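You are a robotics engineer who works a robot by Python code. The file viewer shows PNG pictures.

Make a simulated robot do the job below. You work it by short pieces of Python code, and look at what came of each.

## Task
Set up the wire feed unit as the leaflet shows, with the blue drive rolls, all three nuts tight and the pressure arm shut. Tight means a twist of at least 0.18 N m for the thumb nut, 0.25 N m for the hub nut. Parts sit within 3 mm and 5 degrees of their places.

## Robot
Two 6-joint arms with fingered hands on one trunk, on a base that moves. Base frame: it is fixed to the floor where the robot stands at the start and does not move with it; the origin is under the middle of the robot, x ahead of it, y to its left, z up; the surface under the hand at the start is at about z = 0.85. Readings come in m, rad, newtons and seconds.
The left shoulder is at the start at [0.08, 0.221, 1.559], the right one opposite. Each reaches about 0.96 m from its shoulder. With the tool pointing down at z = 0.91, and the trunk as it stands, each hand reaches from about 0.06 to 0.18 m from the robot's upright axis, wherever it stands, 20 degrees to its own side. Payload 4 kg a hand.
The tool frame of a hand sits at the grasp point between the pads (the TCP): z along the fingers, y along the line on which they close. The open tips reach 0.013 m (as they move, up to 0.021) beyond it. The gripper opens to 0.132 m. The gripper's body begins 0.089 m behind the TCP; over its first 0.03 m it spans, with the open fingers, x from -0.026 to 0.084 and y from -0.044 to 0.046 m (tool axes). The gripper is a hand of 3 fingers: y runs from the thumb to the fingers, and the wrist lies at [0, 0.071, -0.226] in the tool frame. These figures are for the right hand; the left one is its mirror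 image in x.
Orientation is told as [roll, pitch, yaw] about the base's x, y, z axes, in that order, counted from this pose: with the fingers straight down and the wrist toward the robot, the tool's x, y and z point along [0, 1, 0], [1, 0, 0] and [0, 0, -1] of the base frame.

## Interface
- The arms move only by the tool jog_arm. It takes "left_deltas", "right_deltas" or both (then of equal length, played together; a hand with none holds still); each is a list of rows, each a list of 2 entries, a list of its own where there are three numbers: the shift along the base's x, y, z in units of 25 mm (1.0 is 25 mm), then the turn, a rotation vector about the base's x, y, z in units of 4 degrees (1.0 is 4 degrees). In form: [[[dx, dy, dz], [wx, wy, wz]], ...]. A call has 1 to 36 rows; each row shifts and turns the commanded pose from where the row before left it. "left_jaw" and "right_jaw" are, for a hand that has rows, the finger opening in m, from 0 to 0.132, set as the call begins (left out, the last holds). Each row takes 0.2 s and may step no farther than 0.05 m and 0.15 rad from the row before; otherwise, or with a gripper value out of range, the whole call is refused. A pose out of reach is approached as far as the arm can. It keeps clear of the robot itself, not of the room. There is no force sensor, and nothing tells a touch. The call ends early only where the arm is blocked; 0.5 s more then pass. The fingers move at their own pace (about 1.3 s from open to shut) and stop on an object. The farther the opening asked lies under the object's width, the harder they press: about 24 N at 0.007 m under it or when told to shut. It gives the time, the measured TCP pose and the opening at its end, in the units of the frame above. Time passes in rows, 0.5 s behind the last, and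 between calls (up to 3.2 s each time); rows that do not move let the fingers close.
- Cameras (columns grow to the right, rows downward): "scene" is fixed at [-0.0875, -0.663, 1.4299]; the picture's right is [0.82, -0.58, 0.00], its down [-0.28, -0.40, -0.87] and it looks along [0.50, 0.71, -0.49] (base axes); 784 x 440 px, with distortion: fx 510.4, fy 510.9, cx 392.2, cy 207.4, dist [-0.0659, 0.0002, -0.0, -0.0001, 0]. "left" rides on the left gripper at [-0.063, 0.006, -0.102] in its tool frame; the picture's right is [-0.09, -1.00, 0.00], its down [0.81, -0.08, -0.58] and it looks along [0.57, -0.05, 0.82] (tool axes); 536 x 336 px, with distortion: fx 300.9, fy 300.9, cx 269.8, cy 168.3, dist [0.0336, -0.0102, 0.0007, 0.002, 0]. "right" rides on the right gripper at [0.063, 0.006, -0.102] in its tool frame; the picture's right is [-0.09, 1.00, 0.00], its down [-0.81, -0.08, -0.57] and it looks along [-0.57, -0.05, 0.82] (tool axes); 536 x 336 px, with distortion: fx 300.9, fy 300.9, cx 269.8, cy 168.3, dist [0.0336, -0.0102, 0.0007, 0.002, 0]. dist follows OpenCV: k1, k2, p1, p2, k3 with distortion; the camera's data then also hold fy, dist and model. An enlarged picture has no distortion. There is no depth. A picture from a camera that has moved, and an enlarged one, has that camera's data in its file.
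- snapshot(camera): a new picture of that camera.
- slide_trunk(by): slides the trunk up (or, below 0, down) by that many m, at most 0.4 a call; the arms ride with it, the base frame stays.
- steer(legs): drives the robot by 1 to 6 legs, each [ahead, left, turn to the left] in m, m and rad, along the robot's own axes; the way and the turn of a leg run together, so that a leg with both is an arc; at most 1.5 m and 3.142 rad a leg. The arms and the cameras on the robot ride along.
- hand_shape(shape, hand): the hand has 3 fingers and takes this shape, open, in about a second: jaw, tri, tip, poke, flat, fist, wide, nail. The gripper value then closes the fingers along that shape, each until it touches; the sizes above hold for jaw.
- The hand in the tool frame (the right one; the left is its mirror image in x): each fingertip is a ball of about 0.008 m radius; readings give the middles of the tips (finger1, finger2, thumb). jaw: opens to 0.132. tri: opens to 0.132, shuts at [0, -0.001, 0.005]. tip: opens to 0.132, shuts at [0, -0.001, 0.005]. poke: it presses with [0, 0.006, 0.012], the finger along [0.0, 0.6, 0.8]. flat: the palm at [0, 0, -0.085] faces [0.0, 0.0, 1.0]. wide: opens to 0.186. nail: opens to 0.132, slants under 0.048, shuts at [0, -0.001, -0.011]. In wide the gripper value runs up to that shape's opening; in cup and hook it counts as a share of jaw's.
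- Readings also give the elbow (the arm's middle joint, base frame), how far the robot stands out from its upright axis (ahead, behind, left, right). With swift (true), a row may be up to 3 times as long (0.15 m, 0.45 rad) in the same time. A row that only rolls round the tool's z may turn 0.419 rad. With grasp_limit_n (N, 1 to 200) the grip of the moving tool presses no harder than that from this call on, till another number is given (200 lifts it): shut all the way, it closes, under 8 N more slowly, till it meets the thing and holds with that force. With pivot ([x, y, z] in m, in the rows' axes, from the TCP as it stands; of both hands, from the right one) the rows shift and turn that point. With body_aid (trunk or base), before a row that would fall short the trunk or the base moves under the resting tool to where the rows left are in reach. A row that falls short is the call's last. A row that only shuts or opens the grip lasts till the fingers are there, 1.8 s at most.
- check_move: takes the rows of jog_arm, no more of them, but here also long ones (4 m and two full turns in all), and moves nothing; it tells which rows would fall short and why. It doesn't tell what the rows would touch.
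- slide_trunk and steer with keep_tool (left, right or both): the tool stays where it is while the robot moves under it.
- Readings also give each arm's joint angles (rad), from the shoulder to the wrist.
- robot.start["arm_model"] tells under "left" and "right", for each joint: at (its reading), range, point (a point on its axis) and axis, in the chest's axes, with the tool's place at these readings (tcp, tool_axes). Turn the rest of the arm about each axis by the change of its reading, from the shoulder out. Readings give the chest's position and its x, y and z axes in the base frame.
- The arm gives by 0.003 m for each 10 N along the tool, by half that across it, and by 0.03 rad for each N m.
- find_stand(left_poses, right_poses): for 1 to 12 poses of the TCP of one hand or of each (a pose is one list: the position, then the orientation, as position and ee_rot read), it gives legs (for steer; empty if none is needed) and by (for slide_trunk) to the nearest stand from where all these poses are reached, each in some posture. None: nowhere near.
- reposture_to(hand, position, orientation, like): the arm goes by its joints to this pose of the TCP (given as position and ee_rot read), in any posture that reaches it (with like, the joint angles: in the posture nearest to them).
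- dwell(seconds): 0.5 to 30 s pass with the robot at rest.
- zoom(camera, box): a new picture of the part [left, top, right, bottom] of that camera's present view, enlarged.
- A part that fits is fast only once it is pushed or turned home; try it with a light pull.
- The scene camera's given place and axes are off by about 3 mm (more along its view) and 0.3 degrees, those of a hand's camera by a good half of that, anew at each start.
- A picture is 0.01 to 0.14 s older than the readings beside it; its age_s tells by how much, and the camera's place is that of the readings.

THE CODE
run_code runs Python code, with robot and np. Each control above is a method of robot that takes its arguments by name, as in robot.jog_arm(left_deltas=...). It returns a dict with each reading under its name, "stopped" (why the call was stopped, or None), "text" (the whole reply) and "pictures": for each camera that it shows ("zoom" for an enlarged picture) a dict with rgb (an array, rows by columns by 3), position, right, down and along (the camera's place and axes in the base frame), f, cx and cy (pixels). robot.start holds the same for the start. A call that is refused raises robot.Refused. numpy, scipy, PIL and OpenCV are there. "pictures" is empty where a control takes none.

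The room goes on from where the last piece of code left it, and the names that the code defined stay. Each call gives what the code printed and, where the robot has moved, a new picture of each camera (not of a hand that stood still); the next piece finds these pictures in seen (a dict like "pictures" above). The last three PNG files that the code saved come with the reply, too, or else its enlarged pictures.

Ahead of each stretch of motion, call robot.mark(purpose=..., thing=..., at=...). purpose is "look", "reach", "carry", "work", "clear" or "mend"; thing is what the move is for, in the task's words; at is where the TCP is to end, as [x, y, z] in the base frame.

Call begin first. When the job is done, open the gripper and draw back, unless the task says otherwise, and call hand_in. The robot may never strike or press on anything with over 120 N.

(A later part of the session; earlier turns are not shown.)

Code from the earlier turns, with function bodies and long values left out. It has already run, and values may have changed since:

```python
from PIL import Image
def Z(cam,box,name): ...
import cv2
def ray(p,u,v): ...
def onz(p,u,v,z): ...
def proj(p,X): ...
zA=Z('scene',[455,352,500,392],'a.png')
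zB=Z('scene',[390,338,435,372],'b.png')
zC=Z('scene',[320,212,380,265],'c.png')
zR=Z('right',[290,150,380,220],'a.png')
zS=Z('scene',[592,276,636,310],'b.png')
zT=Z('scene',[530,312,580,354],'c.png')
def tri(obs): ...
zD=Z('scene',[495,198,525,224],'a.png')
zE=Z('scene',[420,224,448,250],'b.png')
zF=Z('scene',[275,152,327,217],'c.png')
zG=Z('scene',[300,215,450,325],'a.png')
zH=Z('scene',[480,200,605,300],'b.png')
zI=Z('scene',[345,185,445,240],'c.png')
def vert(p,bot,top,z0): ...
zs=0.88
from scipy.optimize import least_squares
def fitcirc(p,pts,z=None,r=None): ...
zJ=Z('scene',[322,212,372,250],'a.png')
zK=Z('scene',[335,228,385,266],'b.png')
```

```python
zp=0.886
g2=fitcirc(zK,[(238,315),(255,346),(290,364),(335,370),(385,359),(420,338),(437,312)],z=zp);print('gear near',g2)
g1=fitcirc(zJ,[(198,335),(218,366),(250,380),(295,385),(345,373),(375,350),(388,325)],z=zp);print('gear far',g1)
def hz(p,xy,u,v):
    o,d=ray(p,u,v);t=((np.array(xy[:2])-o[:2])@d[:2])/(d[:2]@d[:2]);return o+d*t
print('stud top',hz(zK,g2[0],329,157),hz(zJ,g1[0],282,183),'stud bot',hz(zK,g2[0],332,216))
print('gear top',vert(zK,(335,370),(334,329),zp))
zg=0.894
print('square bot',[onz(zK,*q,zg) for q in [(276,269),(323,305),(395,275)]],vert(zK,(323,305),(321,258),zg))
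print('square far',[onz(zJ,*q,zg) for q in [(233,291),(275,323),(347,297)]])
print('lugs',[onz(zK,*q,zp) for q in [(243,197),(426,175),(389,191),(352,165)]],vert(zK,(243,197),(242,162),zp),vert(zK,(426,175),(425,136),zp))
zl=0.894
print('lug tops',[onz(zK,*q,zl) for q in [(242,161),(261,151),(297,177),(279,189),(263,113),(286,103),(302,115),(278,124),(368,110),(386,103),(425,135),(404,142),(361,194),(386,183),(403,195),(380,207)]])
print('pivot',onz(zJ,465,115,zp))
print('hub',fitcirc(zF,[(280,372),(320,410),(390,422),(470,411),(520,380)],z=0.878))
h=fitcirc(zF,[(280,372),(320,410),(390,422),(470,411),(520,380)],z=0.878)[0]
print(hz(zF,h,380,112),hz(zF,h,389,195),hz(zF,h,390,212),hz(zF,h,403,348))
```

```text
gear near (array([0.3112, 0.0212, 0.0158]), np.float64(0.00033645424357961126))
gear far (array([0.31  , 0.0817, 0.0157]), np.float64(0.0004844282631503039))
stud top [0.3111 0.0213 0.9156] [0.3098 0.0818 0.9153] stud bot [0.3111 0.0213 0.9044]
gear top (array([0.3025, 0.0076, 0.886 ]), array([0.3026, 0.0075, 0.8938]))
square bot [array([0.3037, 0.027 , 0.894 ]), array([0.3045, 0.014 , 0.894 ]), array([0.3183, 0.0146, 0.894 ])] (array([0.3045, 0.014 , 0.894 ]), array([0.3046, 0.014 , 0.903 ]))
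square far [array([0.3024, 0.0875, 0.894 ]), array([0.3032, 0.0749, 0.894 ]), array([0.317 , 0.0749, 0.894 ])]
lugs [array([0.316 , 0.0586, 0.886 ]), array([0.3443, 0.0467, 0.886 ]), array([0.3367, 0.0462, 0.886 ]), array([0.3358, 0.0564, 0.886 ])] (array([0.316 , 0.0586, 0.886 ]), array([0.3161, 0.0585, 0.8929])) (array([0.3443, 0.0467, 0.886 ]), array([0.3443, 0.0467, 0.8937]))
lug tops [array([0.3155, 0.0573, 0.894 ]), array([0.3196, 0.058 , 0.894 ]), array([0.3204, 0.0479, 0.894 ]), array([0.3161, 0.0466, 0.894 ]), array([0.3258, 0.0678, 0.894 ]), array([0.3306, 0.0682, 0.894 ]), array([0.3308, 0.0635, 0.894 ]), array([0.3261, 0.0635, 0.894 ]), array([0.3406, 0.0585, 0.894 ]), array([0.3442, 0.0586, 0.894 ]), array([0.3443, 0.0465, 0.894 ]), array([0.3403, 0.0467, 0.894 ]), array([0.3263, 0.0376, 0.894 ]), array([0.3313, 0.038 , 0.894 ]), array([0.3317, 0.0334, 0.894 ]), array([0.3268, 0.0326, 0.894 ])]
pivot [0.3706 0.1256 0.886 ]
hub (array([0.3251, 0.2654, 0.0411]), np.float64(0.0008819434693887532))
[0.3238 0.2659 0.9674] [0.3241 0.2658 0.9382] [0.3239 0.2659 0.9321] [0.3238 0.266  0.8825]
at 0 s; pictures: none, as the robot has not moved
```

```python
from scipy.spatial.transform import Rotation as Rot
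AM=robot.start['arm_model']
R0=np.array([[0,1,0],[1,0,0],[0,0,-1.]]).T
def rpy2R(e): return Rot.from_euler('xyz',e).as_matrix()@R0
def R2rpy(R): return Rot.from_matrix(R@R0.T).as_euler('xyz')
def Rz(deg): return Rot.from_euler('z',deg,degrees=True).as_matrix()
def Rx(deg): return Rot.from_euler('x',deg,degrees=True).as_matrix()
def Ry(deg): return Rot.from_euler('y',deg,degrees=True).as_matrix()
def rod(a,t):
    K=np.array([[0,-a[2],a[1]],[a[2],0,-a[0]],[-a[1],a[0],0]]);return np.eye(3)+np.sin(t)*K+(1-np.cos(t))*K@K
JI=[0,1,3,4,5,6]
MOD={}
for s in AM:
    m=AM[s];ax=np.array(m['axis'],float)
    for i in JI: ax[i]/=np.linalg.norm(ax[i])
    U,_,V=np.linalg.svd(np.array(m['tool_axes']).T)
    MOD[s]=dict(at=np.array(m['at']),ax=ax,pt=np.array(m['point']),tcp=np.array(m['tcp']),R=U@V,rng=np.array(m['range']))
def fk(s,q,chest):
    m=MOD[s];R=np.eye(3);t=np.zeros(3);P=[];A=[]
    cp,cR=chest
    for i in JI:
        P.append(cp+cR@(R@m['pt'][i]+t));A.append(cR@R@m['ax'][i])
        r=rod(m['ax'][i],q[i]-m['at'][i]);t=t+R@(m['pt'][i]-r@m['pt'][i]);R=R@r
    return cp+cR@(R@m['tcp']+t),cR@R@m['R'],np.array(P),np.array(A)
def ik(s,p,R,q0,chest,it=60):
    q=np.array(q0,float).copy()
    for k in range(it):
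        x,Rr,P,A=fk(s,q,chest)
        e=np.r_[p-x,0.3*Rot.from_matrix(R@Rr.T).as_rotvec()]
        if np.linalg.norm(e)<2e-5: break
        J=np.vstack([np.cross(A,x-P).T,0.3*A.T])
        dq=J.T@np.linalg.solve(J@J.T+1e-5*np.eye(6),e)
        dq*=min(1,0.3/np.abs(dq).max());q[JI]+=dq
    rg=MOD[s]['rng'];mar=np.minimum(q-rg[:,0],rg[:,1]-q)[JI]
    return q,np.linalg.norm(e),mar.min()
def chest_of(r): return np.array(r['chest position']),np.array(r['chest axes']).T
st=robot.start;CH=chest_of(st)
for s in ('left','right'):
    x,R,P,A=fk(s,st[s+'_joint angles'],CH);print(x,st[s+'_position'],R2rpy(R))
def scan(s,p,chest,tilt=np.eye(3),step=15):
    out={}
    for sg in (1,-1):
        q=np.array(st[s+'_joint angles'])
        for y in range(0,sg*271,sg*step):
            q,e,m=ik(s,np.array(p),Rz(y)@tilt@R0,q,chest);out[y]=(q.copy(),e,m)
    return dict(sorted(out.items()))
o=scan('right',[0.311,0.021,0.92],CH)
for y,(q,e,m) in o.items(): print(y,q.round(2),round(e,4),round(m,2))
```

```text
[0.4395 0.5932 0.944 ] [0.4433, 0.5933, 0.9425] [ 0.001  -0.0022  0.0004]
[ 0.5973 -0.2209  0.9444] [0.6001, -0.2206, 0.9433] [-0.     -0.0022  0.    ]
-270 [-0.93  0.02  0.    1.55 -0.46 -2.11  5.52] 0.0 -2.51
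-255 [-0.97 -0.01  0.    1.58 -0.57 -2.    5.29] 0.0 -2.29
-240 [-1.   -0.05  0.    1.63 -0.64 -1.87  5.08] 0.0 -2.08
-225 [-1.02 -0.1   0.    1.68 -0.69 -1.72  4.89] 0.0 -1.88
-210 [-1.02 -0.15  0.    1.72 -0.7  -1.56  4.69] 0.0 -1.69
-195 [-1.01 -0.19  0.    1.77 -0.68 -1.38  4.48] 0.0 -1.48
-180 [-0.99 -0.24  0.    1.81 -0.61 -1.2   4.25] 0.0 -1.24
-165 [-0.94 -0.27  0.    1.84 -0.49 -1.04  3.96] 0.0 -0.96
-150 [-0.88 -0.3   0.    1.85 -0.29 -0.91  3.6 ] 0.0 -0.6
-135 [-0.81 -0.31  0.    1.86 -0.03 -0.86  3.18] 0.0 -0.18
-120 [-0.75 -0.3   0.    1.86  0.25 -0.89  2.75] 0.0 0.25
-105 [-0.68 -0.28  0.    1.84  0.46 -1.01  2.38] 0.0 0.62
-90 [-0.64 -0.25  0.    1.81  0.59 -1.17  2.08] 0.0 0.75
-75 [-0.61 -0.2   0.    1.77  0.67 -1.35  1.84] 0.0 0.66
-60 [-0.6  -0.16  0.    1.73  0.7  -1.53  1.63] 0.0 0.48
-45 [-0.6  -0.11  0.    1.68  0.69 -1.7   1.43] 0.0 0.31
-30 [-0.62 -0.06  0.    1.64  0.65 -1.85  1.23] 0.0 0.16
-15 [-0.64 -0.02  0.    1.59  0.58 -1.98  1.03] 0.0 0.02
0 [-0.68  0.02  0.    1.55  0.48 -2.1   0.81] 0.0 -0.09
15 [-0.72  0.04  0.    1.52  0.35 -2.18  0.56] 0.0 -0.18
30 [-0.76  0.06  0.    1.5   0.19 -2.24  0.3 ] 0.0 -0.23
45 [-0.8   0.07  0.    1.49  0.02 -2.26  0.02] 0.0 -0.25
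60 [-0.85  0.06  0.    1.5  -0.16 -2.24 -0.25] 0.0 -0.24
75 [-0.89  0.05  0.    1.52 -0.32 -2.19 -0.52] 0.0 -0.19
90 [-0.93  0.02  0.    1.55 -0.46 -2.11 -0.77] 0.0 -0.11
105 [-0.97 -0.01  0.    1.58 -0.57 -2.   -0.99] 0.0 0.0
120 [-1.   -0.05  0.    1.63 -0.64 -1.87 -1.2 ] 0.0 0.13
135 [-1.02 -0.1   0.    1.68 -0.69 -1.72 -1.4 ] 0.0 0.28
150 [-1.02 -0.15  0.    1.72 -0.7  -1.56 -1.59] 0.0 0.45
165 [-1.01 -0.19  0.    1.77 -0.68 -1.38 -1.8 ] 0.0 0.62
180 [-0.99 -0.24  0.    1.81 -0.61 -1.2  -2.04] 0.0 0.76
195 [-0.94 -0.27  0.    1.84 -0.49 -1.04 -2.32] 0.0 0.68
210 [-0.88 -0.3   0.    1.85 -0.29 -0.91 -2.68] 0.0 0.32
225 [-0.81 -0.31  0.    1.86 -0.03 -0.86 -3.1 ] 0.0 -0.1
240 [-0.75 -0.3   0.    1.86  0.25 -0.89 -3.53] 0.0 -0.53
255 [-0.68 -0.28  0.    1.84  0.46 -1.01 -3.9 ] 0.0 -0.9
270 [-0.64 -0.25  0.    1.81  0.59 -1.17 -4.2 ] 0.0 -1.2
at 0 s; pictures: none, as the robot has not moved
```

```python
def windows(s,p,chest,tilt=np.eye(3),mm=0.03):
    sh=chest[0]+chest[1]@MOD[s]['pt'][1]
    d=np.degrees(np.arctan2(p[1]-sh[1],p[0]-sh[0]));d=int(round(d/5)*5)
    res={}
    for sg in (1,-1):
        q=np.array([-np.radians(d) if s=='right' else np.radians(d),0.2,0,1.3,0,-2.0,0])
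        for y in range(d,d+sg*181,sg*5):
            q2,e,m=ik(s,np.array(p),Rz(y)@tilt@R0,q,chest)
            if e<1e-3: q=q2
            res[y]=(e<1e-3 and m>mm)
    ys=sorted(res);W=[];cur=None
    for y in ys:
        if res[y]:
            cur=[y,y] if cur is None else [cur[0],y]
        elif cur: W.append(cur);cur=None
    if cur: W.append(cur)
    return W
pts=dict(block=[0.312,-0.311,0.88],pocket=[0.329,0.0515,0.915],roll1=[0.263,-0.221,0.864],roll2=[0.705,-0.0015,0.864],near=[0.311,0.021,0.915],far=[0.31,0.082,0.915],nut1=[0.4955,0.0135,0.866],nut2=[0.422,0.52,0.866],washer=[0.319,0.46,0.865],hub=[0.324,0.266,0.965],hubnut=[0.469,-0.32,0.87],spool=[0.57,-0.157,0.9])
for dz in (0,-0.08):
  ch=(CH[0]+[0,0,dz],CH[1]);print('dz',dz)
  for k,p in pts.items(): print(k,'R',windows('right',p,ch),'L',windows('left',p,ch))
sc=dict(robot.start['pictures']['scene'])
def undist(p,u,v):
    K=np.array([[p['f'],0,p['cx']],[0,p.get('fy',p['f']),p['cy']],[0,0,1]])
    x=cv2.undistortPoints(np.array([[[u,v]]],float),K,np.array(p['dist']))[0,0]
    return p['cx']+p['f']*x[0],p['cy']+p['f']*x[1]
for n,q in dict(front1=(168,170),front2=(370,420),right=(520,410),backright=(680,287),leaf1=(322,164),leaf2=(420,226),stand=(478,205)).items(): print(n,onz(sc,*undist(sc,*q),0.85))
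print('handle',[onz(zI,661,88,z) for z in (0.94,0.95,0.96,0.97)], 'arm end',[onz(zI,690,310,z) for z in (0.888,0.89,0.894)])
```

```text
dz 0
block R [[-195, -75], [35, 150]] L [[-175, -175], [45, 105]]
pocket R [[-125, -15], [110, 220]] L [[-205, -100], [30, 140]]
roll1 R [[-175, -45], [45, 175]] L [[-85, -50]]
roll2 R [] L []
near R [[-125, -15], [110, 220]] L [[-215, -105], [25, 130]]
far R [[-120, -5], [110, 225]] L [[-205, -95], [35, 140]]
nut1 R [[-145, 200]] L [[-200, 145]]
nut2 R [] L [[-130, 215]]
washer R [] L [[-125, 0], [90, 215]]
hub R [[-105, 235]] L [[-160, -70], [90, 185]]
hubnut R [[-185, -45], [20, 160]] L []
spool R [[-165, 180]] L [[-210, -170], [95, 135]]
dz -0.08
block R [[-195, -100], [55, 150]] L [[-235, -130], [-5, 105]]
pocket R [[-125, -35], [130, 220]] L [[-205, -120], [50, 135]]
roll1 R [[-175, -75], [75, 175]] L [[-240, -120], [-15, 105]]
roll2 R [[-155, -125], [165, 190]] L [[-190, -165], [125, 155]]
near R [[-125, -35], [130, 215]] L [[-210, -125], [45, 130]]
far R [[-115, -30], [135, 225]] L [[-200, -115], [55, 140]]
nut1 R [[-140, -25], [85, 200]] L [[-195, -85], [30, 145]]
nut2 R [] L [[-130, -20], [100, 210]]
washer R [] L [[-125, -25], [115, 215]]
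hub R [[-105, -10], [135, 235]] L [[-160, -85], [105, 180]]
hubnut R [[-185, -80], [55, 155]] L [[-225, -200], [90, 120]]
spool R [[-165, -55], [70, 180]] L [[-210, -125], [50, 135]]
front1 [0.1318 0.7016 0.85  ]
front2 [ 0.1484 -0.2774  0.85  ]
right [ 0.3246 -0.3836  0.85  ]
backright [ 0.7707 -0.372   0.85  ]
leaf1 [0.492  0.4911 0.85  ]
leaf2 [0.5107 0.0788 0.85  ]
stand [0.6801 0.0747 0.85  ]
handle [array([0.5075, 0.0474, 0.94  ]), array([0.4954, 0.0329, 0.95  ]), array([0.4832, 0.0184, 0.96  ]), array([0.4711, 0.0039, 0.97  ])] arm end [array([0.4988, 0.0216, 0.888 ]), array([0.4967, 0.0191, 0.89  ]), array([0.4924, 0.014 , 0.894 ])]
at 0 s; pictures: none, as the robot has not moved
```

```python
pv=onz(zI,63,294,0.886);print('pivot',pv)
T=hz(zI,pv,61,214);print('pivot top',T)
zt=T[2]
print('arm top near edge',onz(zI,96,221,zt),onz(zI,620,233,zt),onz(zI,694,236,zt),'far edge',onz(zI,96,199,zt),onz(zI,620,212,zt))
E=onz(zI,694,236,zt);print('arm end bottom',hz(zI,E,690,311))
Hb=onz(zI,656,225,zt);print('handle base',Hb,'top',hz(zI,Hb,662,86),'dia',np.linalg.norm(onz(zI,620,222,zt)-onz(zI,693,227,zt)))
print('rollers',onz(zI,211,258,zt+0.002),onz(zI,447,263,zt+0.002))
zM=Z('scene',[400,185,480,255],'a.png')
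```

```text
pivot [0.3706 0.1263 0.886 ]
pivot top [0.3709 0.1261 0.9104]
arm top near edge [0.3765 0.1177 0.9104] [0.4843 0.0339 0.9104] [0.499  0.0216 0.9104] far edge [0.3826 0.1276 0.9104] [0.4911 0.0425 0.9104]
arm end bottom [0.4989 0.0217 0.8877]
handle base [0.4945 0.0317 0.9104] top [0.4946 0.0316 0.9514] dia 0.019043358636928378
rollers [0.3887 0.0815 0.9124] [0.4365 0.0446 0.9124]
a.png (443, 784, 3) {'position': array([-0.0875, -0.663 ,  1.4299]), 'right': array([ 0.8168, -0.577 ,  0.    ]), 'down': array([-0.2823, -0.3996, -0.8722]), 'along': array([ 0.5032,  0.7124, -0.4892]), 'f': 3228.7, 'cx': 88.7, 'cy': 141.8, 'age_s': 0.04}
at 0 s; pictures: a.png
```

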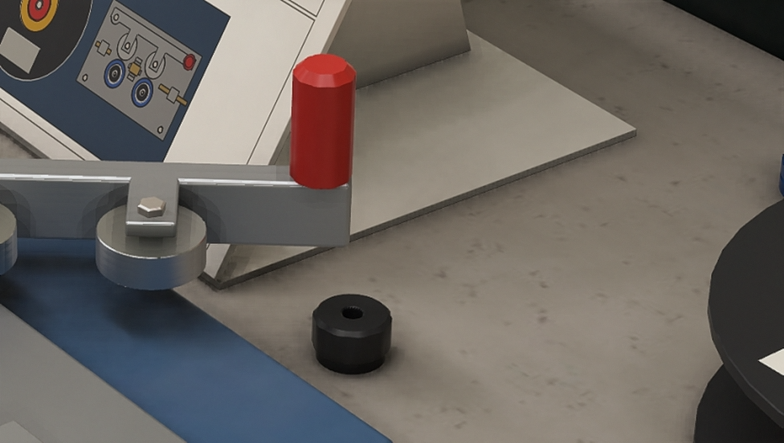

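```python
from scipy.interpolate import PchipInterpolator
LAST=dict(robot.start)
def upd(r):
    global LAST
    for k,v in r.items():
        if k!='pictures': LAST[k]=v
    return r
def pose(s): return np.array(LAST[s+'_position'],float),rpy2R(LAST[s+'_ee_rot'])
def show(s,r=None):
    p,R=pose(s);e=np.degrees(LAST[s+'_ee_rot'])
    print(s,'t',LAST['time_s'],'pos',p,'rpy',e.round(2),'open',LAST[s+'_opening'],'q',np.round(LAST[s+'_joint angles'],2),'chest',LAST['chest position'],'stopped',LAST.get('stopped'))
def Rw(w):
    # waypoint: x,y,z,yaw,(tilt about tool x),(tilt about tool y) in degrees
    w=list(w)+[0]*(6-len(w));return Rz(w[3])@R0@Rx(w[4])@Ry(w[5])
def path(W,v=0.032,wv=0.125,nmin=1):
    W=np.array([list(w)+[0]*(6-len(w)) for w in W],float)
    d=np.maximum(np.linalg.norm(np.diff(W[:,:3],axis=0),axis=1)/v,np.radians(np.linalg.norm(np.diff(W[:,3:],axis=0),axis=1))/wv)
    d=np.maximum(d,1e-3);s=np.r_[0,np.cumsum(d)]
    f=PchipInterpolator(s,W)
    n=max(nmin,int(np.ceil(s[-1]+(1.5 if s[-1]>2 else 0))))
    while True:
        wt=np.ones(n)
        if n>=4: wt[0]=0.5;wt[-1]=0.35;wt[-2]=0.75
        P=f(np.r_[0,np.cumsum(wt)/wt.sum()]*s[-1])
        dp=np.linalg.norm(np.diff(P[:,:3],axis=0),axis=1).max()
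        dr=max(np.linalg.norm(Rot.from_matrix(Rw(P[i+1])@Rw(P[i]).T).as_rotvec()) for i in range(n))
        if dp<0.048 and dr<0.146: return P
        n+=1
def rows_of(P):
    return [[((P[i+1][:3]-P[i][:3])/0.025).tolist(),(np.degrees(Rot.from_matrix(Rw(P[i+1])@Rw(P[i]).T).as_rotvec())/4).tolist()] for i in range(len(P)-1)]
def feas(s,P,chest=None,verbose=True):
    chest=chest or chest_of(LAST);q=np.array(LAST[s+'_joint angles']);out=[]
    for w in P:
        q,e,m=ik(s,w[:3],Rw(w),q,chest);out.append(round(m,2) if e<1e-3 else -9)
    if verbose: print('n',len(P)-1,'margins',[float(x) for x in out],'q_end',q.round(2))
    return min(out[1:])
CMD={'right':np.array([0.6,-0.2206,0.9433,0,0,0.]),'left':np.array([0.4433,0.5933,0.9425,0,0,0.])}
def plan(s,W,**k): return path([CMD[s]]+list(W),**k)
def go(s,W,jaw=None,hold=0,lim=None,force=False,**k):
    P=plan(s,W,**k)
    if feas(s,P,verbose=False)<-0.005 and not force:
        feas(s,P);raise Exception('infeasible')
    rows=rows_of(P)+[[[0,0,0],[0,0,0]]]*hold
    for i in range(0,len(rows),36):
        kw={s+'_deltas':rows[i:i+36]}
        if jaw is not None and i==0: kw[s+'_jaw']=jaw
        if lim is not None and i==0: kw['grasp_limit_n']=lim
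        r=upd(robot.jog_arm(**kw))
        if r['stopped']: print('STOPPED',r['text']);break
    CMD[s]=P[-1].copy();show(s)
    p,R=pose(s);print(' err mm',((p-CMD[s][:3])*1000).round(1),'deg',np.degrees(Rot.from_matrix(R@Rw(CMD[s]).T).as_rotvec()).round(2))
    return r
def grip(s,jaw,lim=None,n=1):
    kw={s+'_deltas':[[[0,0,0],[0,0,0]]]*n,s+'_jaw':jaw}
    if lim is not None: kw['grasp_limit_n']=lim
    r=upd(robot.jog_arm(**kw));show(s);print(' tips',LAST[s+'_fingertips']);return r
robot.mark(purpose='reach',thing='brass wire guide block',at=[0.312,-0.311,0.88])
r=upd(robot.hand_shape(shape='tip',hand='right'));print(r['text'])
P=plan('right',[[0.5,-0.27,0.965,-55],[0.40,-0.30,0.96,-90],[0.325,-0.311,0.935,-92]]);feas('right',P)
print(robot.check_move(right_deltas=rows_of(P))['text'])
```

```text
time_s: 0.9
left_position: [0.4434, 0.5928, 0.9421]
left_ee_rot: [-0.002, 0.002, -0.001]
left_opening: 0.1319
left_shape: jaw
left_fingertips: [[-0.0122, 0.0738, 0.0053], [0.0118, 0.0748, 0.0058], [0.0001, -0.0752, 0.0044]]
left_joint angles: [0.712, 0.583, 0.0, 0.812, -0.463, -1.923, -0.756]
left_elbow: [0.26, 0.3759, 1.2688]
right_position: [0.5999, -0.2208, 0.9432]
right_ee_rot: [-0.001, 0.0, -0.001]
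right_opening: 0.132
right_shape: tip
right_fingertips: [[0.0118, 0.0741, 0.0049], [-0.0115, 0.0734, 0.0053], [-0.0004, -0.075, 0.0044]]
right_joint angles: [0.0, 0.679, 0.0, 0.646, 0.0, -2.021, 0.0]
right_elbow: [0.3468, -0.2193, 1.2918]
trunk travel left (down, up): [-0.811, 0.029]
robot x, y, heading: [-0.0008, -0.0034, 0.004]
stands out: [0.726, 0.29, 0.649, 0.291]
chest position: [0.0048, 0.0015, 1.558]
chest axes: [[1.0, 0.0, -0.0031], [0.0, 1.0, -0.001], [0.0031, 0.001, 1.0]]
n 18 margins [0.01, -0.02, -0.08, -0.11, -0.14, -0.16, -0.16, -0.16, -0.14, -0.12, -0.09, -0.04, 0.0, 0.05, 0.06, 0.06, 0.06, 0.06, 0.06] q_end [ 0.59 -0.24  0.    1.85  0.63 -1.95  1.16]
right hand would fall short: row 1, 2, 3, 4, 5, 6, 7, 8, 9, 10, 11, 12, 13, 14, 15, 16, 17, 18 (row 1: joint 5 at its end (1 is at the shoulder); short by 0.005 m and 0.035 rad; another posture of the arm reaches the last pose; with body_aid the robot looks for a place from which the rows are in reach)
right fingertips at the last pose, as now bent (base frame): [[0.333, -0.386, 0.93], [0.309, -0.385, 0.93], [0.326, -0.236, 0.931]]
at 1 s; pictures: scene
```

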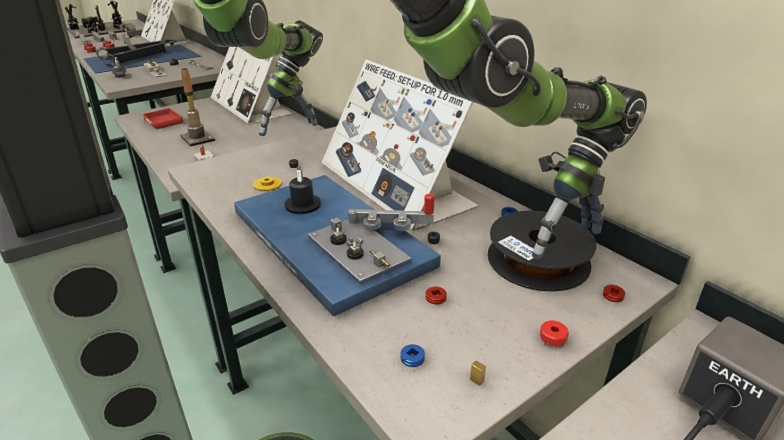

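```python
W=[[0.55,-0.245,0.952,-22,-11],[0.44,-0.29,0.95,-65,-9],[0.35,-0.309,0.935,-86,-2],[0.313,-0.311,0.912,-86,0]]
P=plan('right',W);feas('right',P)
c=robot.check_move(right_deltas=rows_of(P))['text'];print(c)
if 'fall short' not in c:
    r=go('right',W,jaw=0.042)
```

```text
n 17 margins [0.01, -0.04, -0.07, -0.08, -0.07, -0.08, -0.08, -0.07, -0.06, -0.04, -0.02, -0.0, 0.02, 0.05, 0.06, 0.05, 0.05, 0.05] q_end [ 0.59 -0.24  0.    1.79  0.58 -1.95  1.01]
right hand would fall short: row 1, 2, 3, 4, 5, 6, 7, 8, 9, 10, 11, 12, 13, 14, 15, 16 (row 1: joint 5 at its end (1 is at the shoulder); short by 0.007 m and 0.052 rad; another posture of the arm reaches the last pose; with body_aid the robot looks for a place from which the rows are in reach)
right fingertips at the last pose, as now bent (base frame): [[0.328, -0.384, 0.908], [0.304, -0.386, 0.908], [0.306, -0.237, 0.909]]
at 1 s; pictures: scene
```

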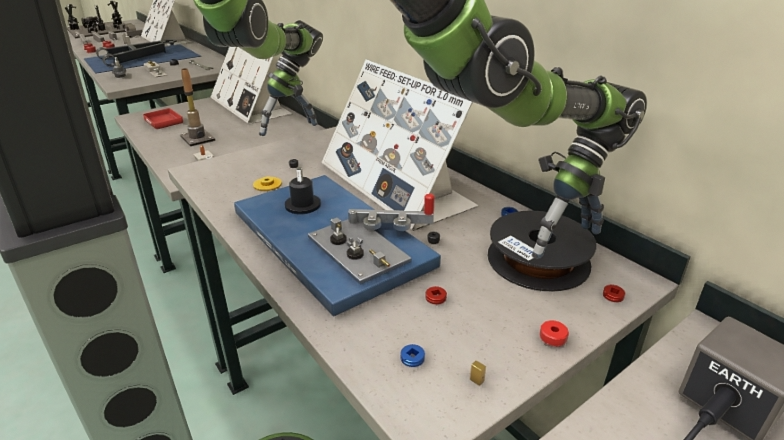

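```python
for y in (-70,-75,-80,-85,-90,-95,-100):
    P=np.array([CMD['right'],[0.6,-0.22,0.9433,0,-20,0],[0.44,-0.29,0.95,-80,-25,0],[0.313,-0.311,0.912,-110,0,0],[0.313,-0.311,0.912,y,0,0]])
    feas('right',P);print(y,robot.check_move(right_deltas=rows_of(P))['text'].split('\n')[0])
for t in (-3,-6,-10,-15):
    P=np.array([CMD['right'],[0.6,-0.22,0.9433,0,t,0]])
    feas('right',P);print(t,robot.check_move(right_deltas=rows_of(P))['text'].split('\n')[0])
```

```text
n 4 margins [0.01, 0.1, 0.25, 0.28, -0.07] q_end [ 0.55 -0.21  0.    1.75  0.48 -2.08  0.8 ]
-70 right hand would fall short: row 1, 4 (row 1: joint 5 at its end (1 is at the shoulder); short by 0.002 m and 0.314 rad; no clear posture reaches the last pose from here; it does with the base -0.1 m ahead and 0.0 to the left; it does with the tool turned by [0.087, -0.244, 0.0] rad about the base axes; with body_aid the robot looks for a place from which the rows are in reach)
n 4 margins [0.01, 0.1, 0.25, 0.28, -0.03] q_end [ 0.56 -0.22  0.    1.76  0.51 -2.04  0.87]
-75 right hand would fall short: row 1, 4 (row 1: joint 5 at its end (1 is at the shoulder); short by 0.002 m and 0.314 rad; no clear posture reaches the last pose from here; it does with the base -0.1 m ahead and 0.0 to the left; it does with the tool turned by [0.07, -0.244, 0.0] rad about the base axes; with body_aid the robot looks for a place from which the rows are in reach)
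n 4 margins [0.01, 0.1, 0.25, 0.28, 0.0] q_end [ 0.58 -0.23  0.    1.77  0.54 -2.    0.93]
-80 right hand would fall short: row 1 (row 1: joint 5 at its end (1 is at the shoulder); short by 0.002 m and 0.314 rad; another posture of the arm reaches the last pose; with body_aid the robot looks for a place from which the rows are in reach)
n 4 margins [0.01, 0.1, 0.25, 0.28, 0.04] q_end [ 0.59 -0.24  0.    1.78  0.57 -1.96  1.  ]
-85 right hand would fall short: row 1 (row 1: joint 5 at its end (1 is at the shoulder); short by 0.002 m and 0.314 rad; another posture of the arm reaches the last pose; with body_aid the robot looks for a place from which the rows are in reach)
n 4 margins [0.01, 0.1, 0.25, 0.28, 0.09] q_end [ 0.6  -0.25  0.    1.8   0.6  -1.92  1.07]
-90 right hand would fall short: row 1 (row 1: joint 5 at its end (1 is at the shoulder); short by 0.002 m and 0.314 rad; another posture of the arm reaches the last pose; with body_aid the robot looks for a place from which the rows are in reach)
n 4 margins [0.01, 0.1, 0.25, 0.28, 0.13] q_end [ 0.62 -0.27  0.    1.81  0.62 -1.88  1.13]
-95 right hand would fall short: row 1 (row 1: joint 5 at its end (1 is at the shoulder); short by 0.002 m and 0.314 rad; another posture of the arm reaches the last pose; with body_aid the robot looks for a place from which the rows are in reach)
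n 4 margins [0.01, 0.1, 0.25, 0.28, 0.18] q_end [ 0.63 -0.28  0.    1.82  0.64 -1.83  1.19]
-100 right hand would fall short: row 1 (row 1: joint 5 at its end (1 is at the shoulder); short by 0.002 m and 0.314 rad; another posture of the arm reaches the last pose; with body_aid the robot looks for a place from which the rows are in reach)
n 1 margins [0.01, -0.01] q_end [-0.    0.63  0.    0.74  0.   -2.02  0.  ]
-3 every row is in reach
n 1 margins [0.01, -0.01] q_end [-0.    0.57  0.    0.85  0.   -2.02  0.  ]
-6 right hand would fall short: row 1 (row 1: joint 5 at its end (1 is at the shoulder); short by 0.001 m and 0.087 rad; no clear posture reaches the last pose from here; it does with the base 0.318 m ahead and 0.318 to the left; it does with the tool turned by [0.192, -0.192, 0.017] rad about the base axes; with body_aid the robot looks for a place from which the rows are in reach)
n 1 margins [0.01, 0.01] q_end [-0.    0.5   0.    0.98  0.   -2.    0.  ]
-10 every row is in reach
n 1 margins [0.01, 0.04] q_end [-0.    0.43  0.    1.1   0.   -1.96  0.  ]
-15 right hand would fall short: row 1 (row 1: joint 5 at its end (1 is at the shoulder); short by 0.001 m and 0.262 rad; another posture of the arm reaches the last pose; with body_aid the robot looks for a place from which the rows are in reach)
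at 1 s; pictures: scene
```

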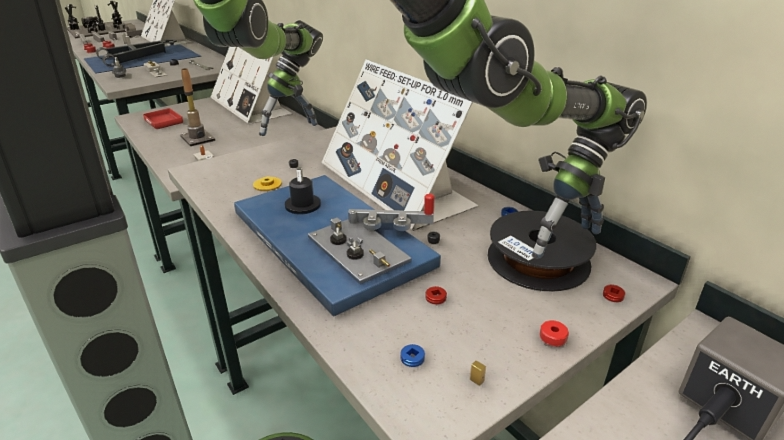

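```python
for W in ([[0.595,-0.235,0.94,-30,-6],[0.55,-0.265,0.94,-62,-10],[0.44,-0.297,0.94,-88,-5],[0.35,-0.309,0.93,-90,0],[0.313,-0.311,0.912,-86,0]],
          [[0.598,-0.235,0.938,-30,0],[0.56,-0.265,0.938,-65,0],[0.44,-0.297,0.935,-90,0],[0.35,-0.309,0.928,-90,0],[0.313,-0.311,0.912,-86,0]]):
    P=plan('right',W);feas('right',P)
    print(robot.check_move(right_deltas=rows_of(P))['text'])
```

```text
n 19 margins [0.01, 0.0, 0.0, 0.01, 0.02, 0.04, 0.05, 0.07, 0.09, 0.12, 0.14, 0.15, 0.17, 0.18, 0.16, 0.12, 0.09, 0.07, 0.06, 0.05] q_end [ 0.59 -0.24  0.    1.79  0.58 -1.95  1.01]
every row is in reach
right fingertips at the last pose, as now bent (base frame): [[0.328, -0.384, 0.908], [0.304, -0.386, 0.908], [0.306, -0.236, 0.909]]
n 19 margins [0.01, 0.01, 0.02, 0.03, 0.04, 0.05, 0.06, 0.07, 0.08, 0.09, 0.11, 0.13, 0.15, 0.17, 0.15, 0.12, 0.1, 0.08, 0.06, 0.05] q_end [ 0.59 -0.24  0.    1.79  0.58 -1.95  1.01]
every row is in reach
right fingertips at the last pose, as now bent (base frame): [[0.329, -0.384, 0.908], [0.305, -0.386, 0.908], [0.306, -0.236, 0.909]]
at 1 s; pictures: scene
```

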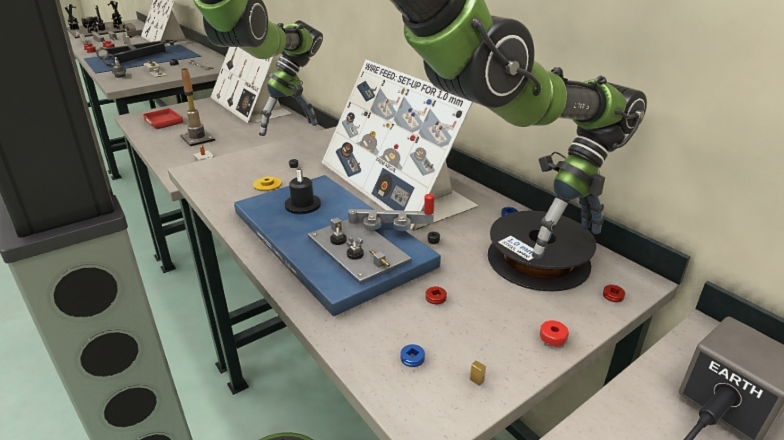

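```python
r=go('right',W,jaw=0.042)
print(LAST['right_fingertips'])
def snap(cam):
    r=upd(robot.snapshot(camera=cam));return r['pictures'][cam]
def Zat(cam,X,half,name=None,ref=None):
    p=ref or snap(cam)
    d=np.asarray(X,float)-p['position'];x=np.array([d@p['right'],d@p['down']])/(d@p['along'])
    r2=x@x;k=p['dist'];x=x*(1+k[0]*r2+k[1]*r2*r2)
    u,v=p['cx']+p['f']*x[0],p['cy']+p['f']*x[1]
    H,Wd=p['rgb'].shape[:2];hh=half*H/Wd
    u=min(max(u,half),Wd-half);v=min(max(v,hh),H-hh)
    r=upd(robot.zoom(camera=cam,box=[int(round(u-half)),int(round(v-hh)),int(round(u+half)),int(round(v+hh))]))
    z=dict(r['pictures']['zoom']);z['cam']=cam
    z['tool']={s:pose(s) for s in ('left','right')}
    if name: Image.fromarray(z['rgb']).save(name)
    return z
for z in (zA,zB,zC,zD,zE,zF,zG,zH,zI,zJ,zK,zS,zT): z['cam']='scene'
zR['cam']='right';zR['tool']={'right':(np.array(st['right_position']),rpy2R(st['right_ee_rot']))}
h1=Zat('right',[0.312,-0.311,0.875],70,'a.png')
Image.fromarray(snap('right')['rgb']).save('b.png')
```

```text
right t 6.1 pos [ 0.3109 -0.3106  0.912 ] rpy [ -0.06  -0.17 -86.12] open 0.0425 q [ 0.6  -0.25  0.    1.8   0.57 -1.96  1.01] chest [0.0028, 0.0017, 1.5594] stopped None
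 err mm [-2.1  0.4 -0. ] deg [-0.18  0.05 -0.12]
[[0.0117, 0.0294, 0.0044], [-0.0118, 0.0293, 0.005], [0.0002, -0.0305, 0.0044]]
at 6 s; pictures: scene, right, a.png, b.png
```

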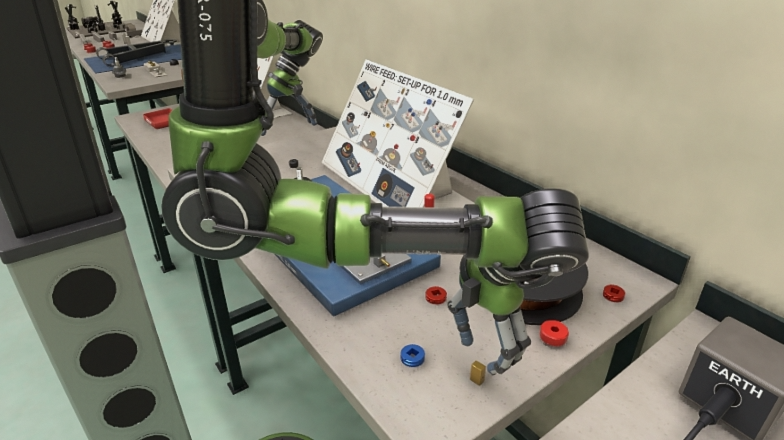

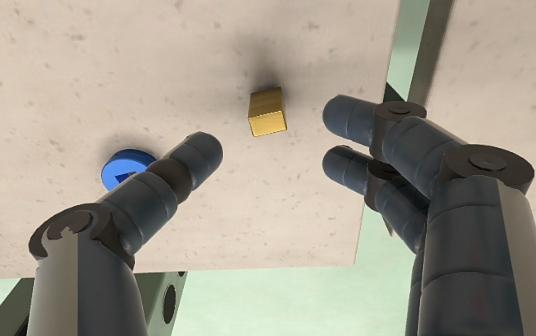

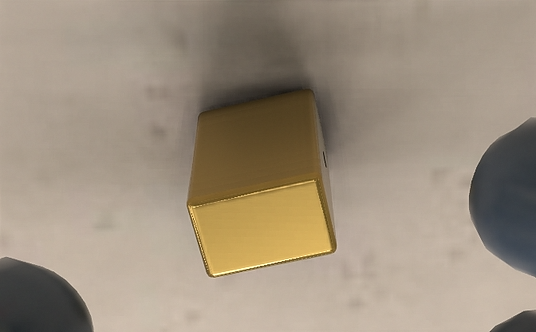

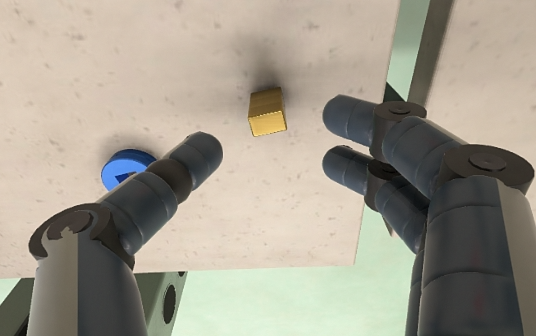

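```python
A_=[(374,90),(484,159),(434,208),(324,138)];H_=[(187,206),(321,176),(337,253),(209,279)]
T=[]
for a,h in zip(A_,H_):
    X,e=tri([(zA,*a),(h1,*h)]);T.append(X);print(X,e,onz(h1,*h,0.882))
print(np.mean(T,0))
print('bottom',tri([(zA,464,332),(h1,313,89)]))
s1=Zat('scene',[0.312,-0.311,0.96],110,'a.png')
h2=Zat('right',[0.263,-0.221,0.86],70,'b.png')
s2=Zat('scene',[0.312,-0.311,0.90],60,'c.png')
print(LAST['right_position'],LAST['right_ee_rot'])
```

```text
[ 0.3124 -0.3023  0.886 ] [1.6, 1.6] [ 0.3096 -0.3005  0.882 ]
[ 0.3158 -0.3189  0.8856] [1.74, 1.74] [ 0.3133 -0.3176  0.882 ]
[ 0.305  -0.321   0.8852] [1.72, 1.72] [ 0.3023 -0.3197  0.882 ]
[ 0.3017 -0.3043  0.8855] [1.53, 1.53] [ 0.2989 -0.3027  0.882 ]
[ 0.3087 -0.3116  0.8856]
bottom (array([ 0.3155, -0.3192,  0.8541]), [2.0, 2.0])
[0.3109, -0.3106, 0.912] [-0.001, -0.003, -1.503]
at 6 s; pictures: a.png, b.png, c.png
```

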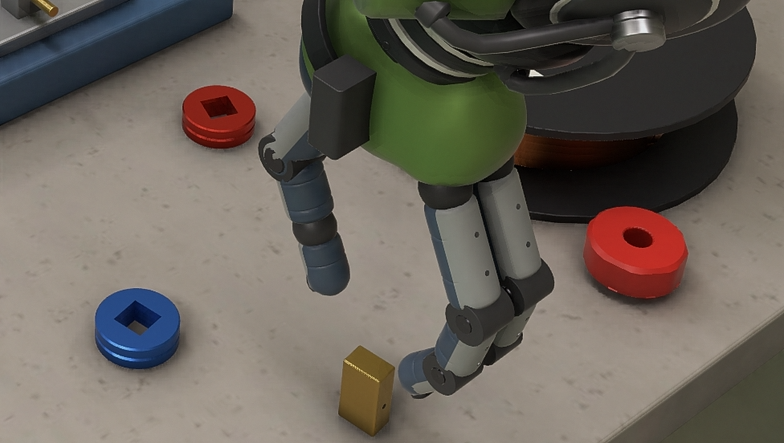

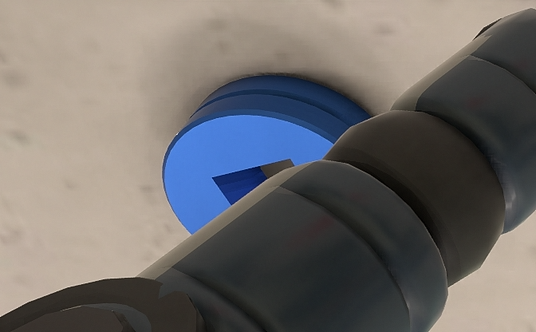

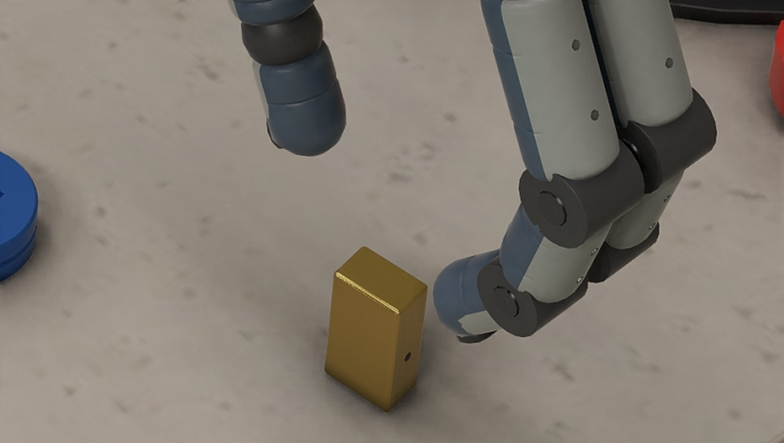

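```python
def drawball(img,p,X,r,col=(255,255,0)):
    d=X-p['position'];d/=np.linalg.norm(d);a=np.cross(d,[0.3,0.5,0.8]);a/=np.linalg.norm(a);b=np.cross(d,a)
    t=np.linspace(0,2*np.pi,60);pts=proj(p,X+r*(np.outer(np.cos(t),a)+np.outer(np.sin(t),b)))
    cv2.polylines(img,[np.round(pts*16).astype(np.int32)],True,col,1,cv2.LINE_AA,4)
def tips(s):
    p,R=pose(s);return [p+R@np.array(t) for t in LAST[s+'_fingertips']]
def bright(img,g=0.6): return (255*(img/255.)**g).astype(np.uint8)
TP=tips('right')
ft=Zat('right',TP[2],55);ff=Zat('right',(TP[0]+TP[1])/2,85)
ims=[]
for z in (ft,ff,s2):
    im=bright(z['rgb']).copy()
    for X in TP: drawball(im,z,X,0.008)
    ims.append(im)
Image.fromarray(cv2.resize(ims[0],None,fx=1.5,fy=1.5)).save('a.png');Image.fromarray(cv2.resize(ims[1],None,fx=1.5,fy=1.5)).save('b.png');Image.fromarray(ims[2]).save('c.png')
```

```text
at 6 s; pictures: a.png, b.png, c.png
```

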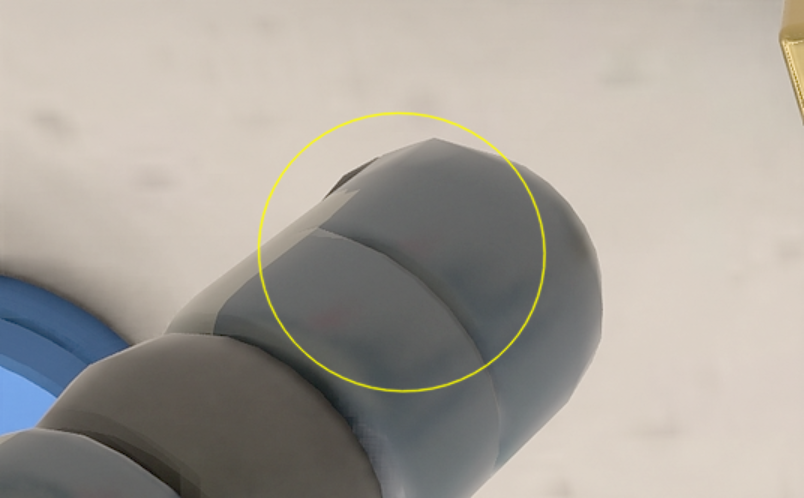

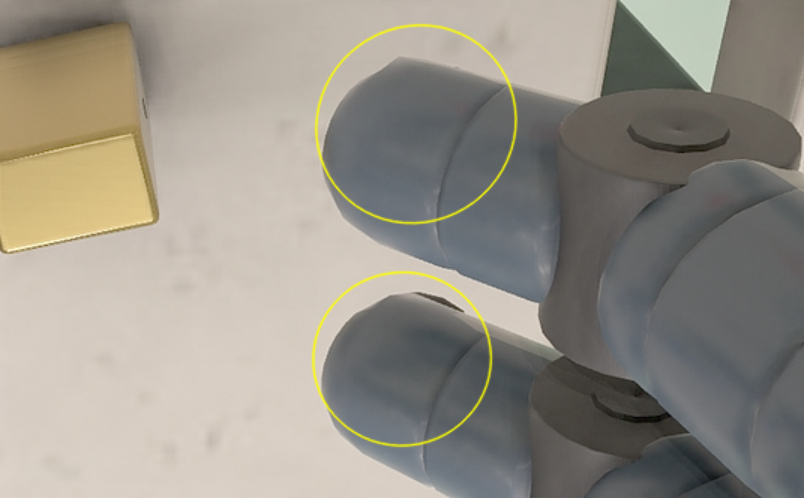

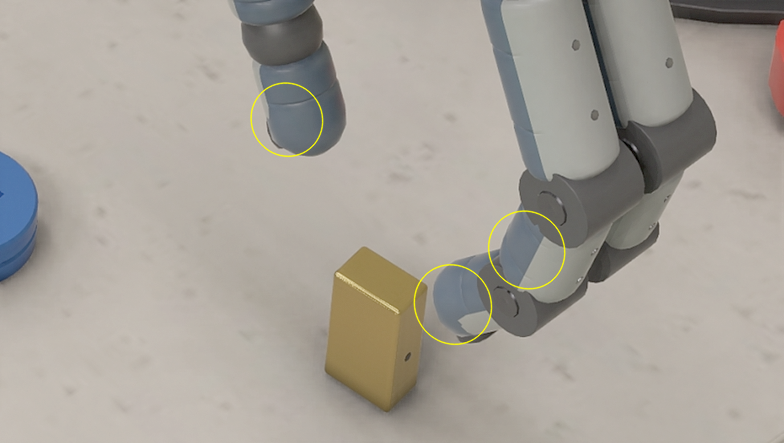

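```python
import matplotlib
def und_img(p):
    if 'dist' not in p: return p
    K=np.array([[p['f'],0,p['cx']],[0,p.get('fy',p['f']),p['cy']],[0,0,1]])
    K2=np.array([[p['f'],0,p['cx']],[0,p['f'],p['cy']],[0,0,1]])
    q={k:v for k,v in p.items() if k not in('dist','fy')}
    q['rgb']=cv2.undistort(p['rgb'],K,np.array(p['dist']),None,K2);return q
def rect(p,x0,x1,y0,y1,z,res):
    xs=np.arange(x0,x1,res);ys=np.arange(y0,y1,res);X,Y=np.meshgrid(xs,ys)
    uv=proj(p,np.stack([X,Y,np.full_like(X,z)],-1)).astype(np.float32)
    im=cv2.remap(p['rgb'],uv[...,0],uv[...,1],cv2.INTER_CUBIC,borderValue=0)
    H,Wd=p['rgb'].shape[:2];ok=(uv[...,0]>2)&(uv[...,0]<Wd-3)&(uv[...,1]>2)&(uv[...,1]<H-3)
    return im,ok
def hp(im,s1=1.2,s2=6):
    g=np.log(cv2.cvtColor(im,cv2.COLOR_RGB2GRAY).astype(np.float32)+5)
    return cv2.GaussianBlur(g,(0,0),s1)-cv2.GaussianBlur(g,(0,0),s2)
def tablemask(im):
    f=cv2.GaussianBlur(im,(0,0),2).astype(float);g=f.mean(2)
    return (g>70)&(f[...,0]>f[...,2])&(f[...,0]<1.35*f[...,2])&(f[...,0]>=f[...,1]-1)
def match(pa,pb,box,z=0.85,res=0.0005,w=25,srch=22,step=30,thr=0.6,ca=None,cb=None):
    ca=ca or pa;cb=cb or pb
    A,oa=rect(ca,*box,z,res);B,ob=rect(cb,*box,z,res)
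    oa&=tablemask(A);ob&=tablemask(B)
    k=np.ones((9,9),np.uint8);oa=cv2.erode(oa.astype(np.uint8),k)>0;ob=cv2.erode(ob.astype(np.uint8),k)>0
    a=hp(A);b=hp(B);out=[]
    m=w+srch
    for i in range(m,a.shape[0]-m,step):
        for j in range(m,a.shape[1]-m,step):
            if not oa[i-w:i+w+1,j-w:j+w+1].all(): continue
            t=a[i-w:i+w+1,j-w:j+w+1]
            if np.abs(t).max()>0.25: continue
            c=cv2.matchTemplate(b[i-m:i+m+1,j-m:j+m+1],t,cv2.TM_CCOEFF_NORMED)
            y,x=np.unravel_index(c.argmax(),c.shape)
            if c.max()<thr or y in(0,2*srch) or x in (0,2*srch): continue
            ii,jj=i+y-srch,j+x-srch
            if not ob[ii-w:ii+w+1,jj-w:jj+w+1].all(): continue
            dx=0.5*(c[y,x-1]-c[y,x+1])/(c[y,x-1]-2*c[y,x]+c[y,x+1]);dy=0.5*(c[y-1,x]-c[y+1,x])/(c[y-1,x]-2*c[y,x]+c[y+1,x])
            Xa=np.array([box[0]+j*res,box[2]+i*res,z]);Xb=np.array([box[0]+(jj+dx)*res,box[2]+(ii+dy)*res,z])
            out.append((pa,proj(ca,Xa),pb,proj(cb,Xb),Xa,Xb-Xa,c.max()))
    return out
def full(cam):
    p=und_img(dict(snap(cam)));p['cam']=cam;p['tool']={s:pose(s) for s in ('left','right')};return p
hf0=und_img(dict(st['pictures']['right']));hf0['cam']='right';hf0['tool']=zR['tool']
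hf1=full('right')
def Zbox(cam,box,name=None):
    r=upd(robot.zoom(camera=cam,box=box));z=dict(r['pictures']['zoom']);z['cam']=cam;z['tool']={s:pose(s) for s in ('left','right')}
    if name: Image.fromarray(z['rgb']).save(name)
    return z
hz1=Zbox('right',[0,0,536,336])
SZ=[Zbox('scene',b) for b in ([360,300,520,390],[380,350,540,440],[500,310,660,400],[540,260,700,350])]
M=[]
for s_ in SZ:
    for h_,box in ((hf1,(0.15,0.45,-0.42,-0.15)),(hf0,(0.42,0.78,-0.42,-0.2))):
        m=match(s_,h_,box);M+=m
        if m: print(len(m),np.median([x[5] for x in m],0)*1000,np.std([x[5] for x in m],0)*1000,np.mean([x[6] for x in m]))
a,_=rect(SZ[0],0.15,0.45,-0.42,-0.15,0.85,0.0005);b,_=rect(hf1,0.15,0.45,-0.42,-0.15,0.85,0.0005)
Image.fromarray(np.hstack([a,b])).save('a.png')
for h_ in (hf0,hf1):
    p,R=h_['tool']['right'];print(R.T@(h_['position']-p),R.T@h_['along'],R.T@h_['right'])
```

```text
Traceback (most recent call last):
  File "code22", line 2, in <module>
    import matplotlib
ModuleNotFoundError: No module named 'matplotlib'
at 6 s; pictures: none, as the robot has not moved
```

```python
def und_img(p):
    if 'dist' not in p: return p
    K=np.array([[p['f'],0,p['cx']],[0,p.get('fy',p['f']),p['cy']],[0,0,1]])
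    K2=np.array([[p['f'],0,p['cx']],[0,p['f'],p['cy']],[0,0,1]])
    q={k:v for k,v in p.items() if k not in('dist','fy')}
    q['rgb']=cv2.undistort(p['rgb'],K,np.array(p['dist']),None,K2);return q
def rect(p,x0,x1,y0,y1,z,res):
    xs=np.arange(x0,x1,res);ys=np.arange(y0,y1,res);X,Y=np.meshgrid(xs,ys)
    uv=proj(p,np.stack([X,Y,np.full_like(X,z)],-1)).astype(np.float32)
    im=cv2.remap(p['rgb'],uv[...,0],uv[...,1],cv2.INTER_CUBIC,borderValue=0)
    H,Wd=p['rgb'].shape[:2];ok=(uv[...,0]>2)&(uv[...,0]<Wd-3)&(uv[...,1]>2)&(uv[...,1]<H-3)
    return im,ok
def hp(im,s1=1.2,s2=6):
    g=np.log(cv2.cvtColor(im,cv2.COLOR_RGB2GRAY).astype(np.float32)+5)
    return cv2.GaussianBlur(g,(0,0),s1)-cv2.GaussianBlur(g,(0,0),s2)
def tablemask(im):
    f=cv2.GaussianBlur(im,(0,0),2).astype(float);g=f.mean(2)
    return (g>70)&(f[...,0]>f[...,2])&(f[...,0]<1.35*f[...,2])&(f[...,0]>=f[...,1]-1)
def match(pa,pb,box,z=0.85,res=0.0005,w=25,srch=22,step=30,thr=0.6,ca=None,cb=None):
    ca=ca or pa;cb=cb or pb
    A,oa=rect(ca,*box,z,res);B,ob=rect(cb,*box,z,res)
    oa&=tablemask(A);ob&=tablemask(B)
    k=np.ones((9,9),np.uint8);oa=cv2.erode(oa.astype(np.uint8),k)>0;ob=cv2.erode(ob.astype(np.uint8),k)>0
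    a=hp(A);b=hp(B);out=[]
    m=w+srch
    for i in range(m,a.shape[0]-m,step):
        for j in range(m,a.shape[1]-m,step):
            if not oa[i-w:i+w+1,j-w:j+w+1].all(): continue
            t=a[i-w:i+w+1,j-w:j+w+1]
            if np.abs(t).max()>0.25: continue
            c=cv2.matchTemplate(b[i-m:i+m+1,j-m:j+m+1],t,cv2.TM_CCOEFF_NORMED)
            y,x=np.unravel_index(c.argmax(),c.shape)
            if c.max()<thr or y in(0,2*srch) or x in (0,2*srch): continue
            ii,jj=i+y-srch,j+x-srch
            if not ob[ii-w:ii+w+1,jj-w:jj+w+1].all(): continue
            dx=0.5*(c[y,x-1]-c[y,x+1])/(c[y,x-1]-2*c[y,x]+c[y,x+1]);dy=0.5*(c[y-1,x]-c[y+1,x])/(c[y-1,x]-2*c[y,x]+c[y+1,x])
            Xa=np.array([box[0]+j*res,box[2]+i*res,z]);Xb=np.array([box[0]+(jj+dx)*res,box[2]+(ii+dy)*res,z])
            out.append((pa,proj(ca,Xa),pb,proj(cb,Xb),Xa,Xb-Xa,c.max()))
    return out
def full(cam):
    p=und_img(dict(snap(cam)));p['cam']=cam;p['tool']={s:pose(s) for s in ('left','right')};return p
hf0=und_img(dict(st['pictures']['right']));hf0['cam']='right';hf0['tool']=zR['tool']
hf1=full('right')
def Zbox(cam,box,name=None):
    r=upd(robot.zoom(camera=cam,box=box));z=dict(r['pictures']['zoom']);z['cam']=cam;z['tool']={s:pose(s) for s in ('left','right')}
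    if name: Image.fromarray(z['rgb']).save(name)
    return z
SZ=[Zbox('scene',b) for b in ([360,300,520,390],[380,350,540,440],[500,310,660,400],[540,260,700,350])]
M=[]
for s_ in SZ:
    for h_,box in ((hf1,(0.15,0.45,-0.42,-0.15)),(hf0,(0.42,0.78,-0.42,-0.2))):
        m=match(s_,h_,box);M+=m
        if m: print(len(m),np.median([x[5] for x in m],0)*1000,np.std([x[5] for x in m],0)*1000,np.mean([x[6] for x in m]))
a,_=rect(SZ[0],0.15,0.45,-0.42,-0.15,0.85,0.0005);b,_=rect(hf1,0.15,0.45,-0.42,-0.15,0.85,0.0005)
Image.fromarray(np.hstack([a,b])).save('a.png')
for h_ in (hf0,hf1):
    p,R=h_['tool']['right'];print(R.T@(h_['position']-p),R.T@h_['along'],R.T@h_['right'])
```

```text
13 [-6.4508 -0.0202  0.    ] [0.252  0.2626 0.    ] 0.8826015
27 [-5.4211  0.3834  0.    ] [0.3146 0.1975 0.    ] 0.86521316
14 [-2.4151  1.0535  0.    ] [0.4672 0.5994 0.    ] 0.8747198
27 [-2.9628  1.0296  0.    ] [1.0195 0.4056 0.    ] 0.86148477
[ 0.0634  0.0057 -0.101 ] [-0.5723 -0.0533  0.8183] [-0.0913  0.9958  0.001 ]
[ 0.0617  0.0063 -0.1033] [-0.5715 -0.053   0.8189] [-0.0923  0.9957 -0.    ]
at 6 s; pictures: a.png
```

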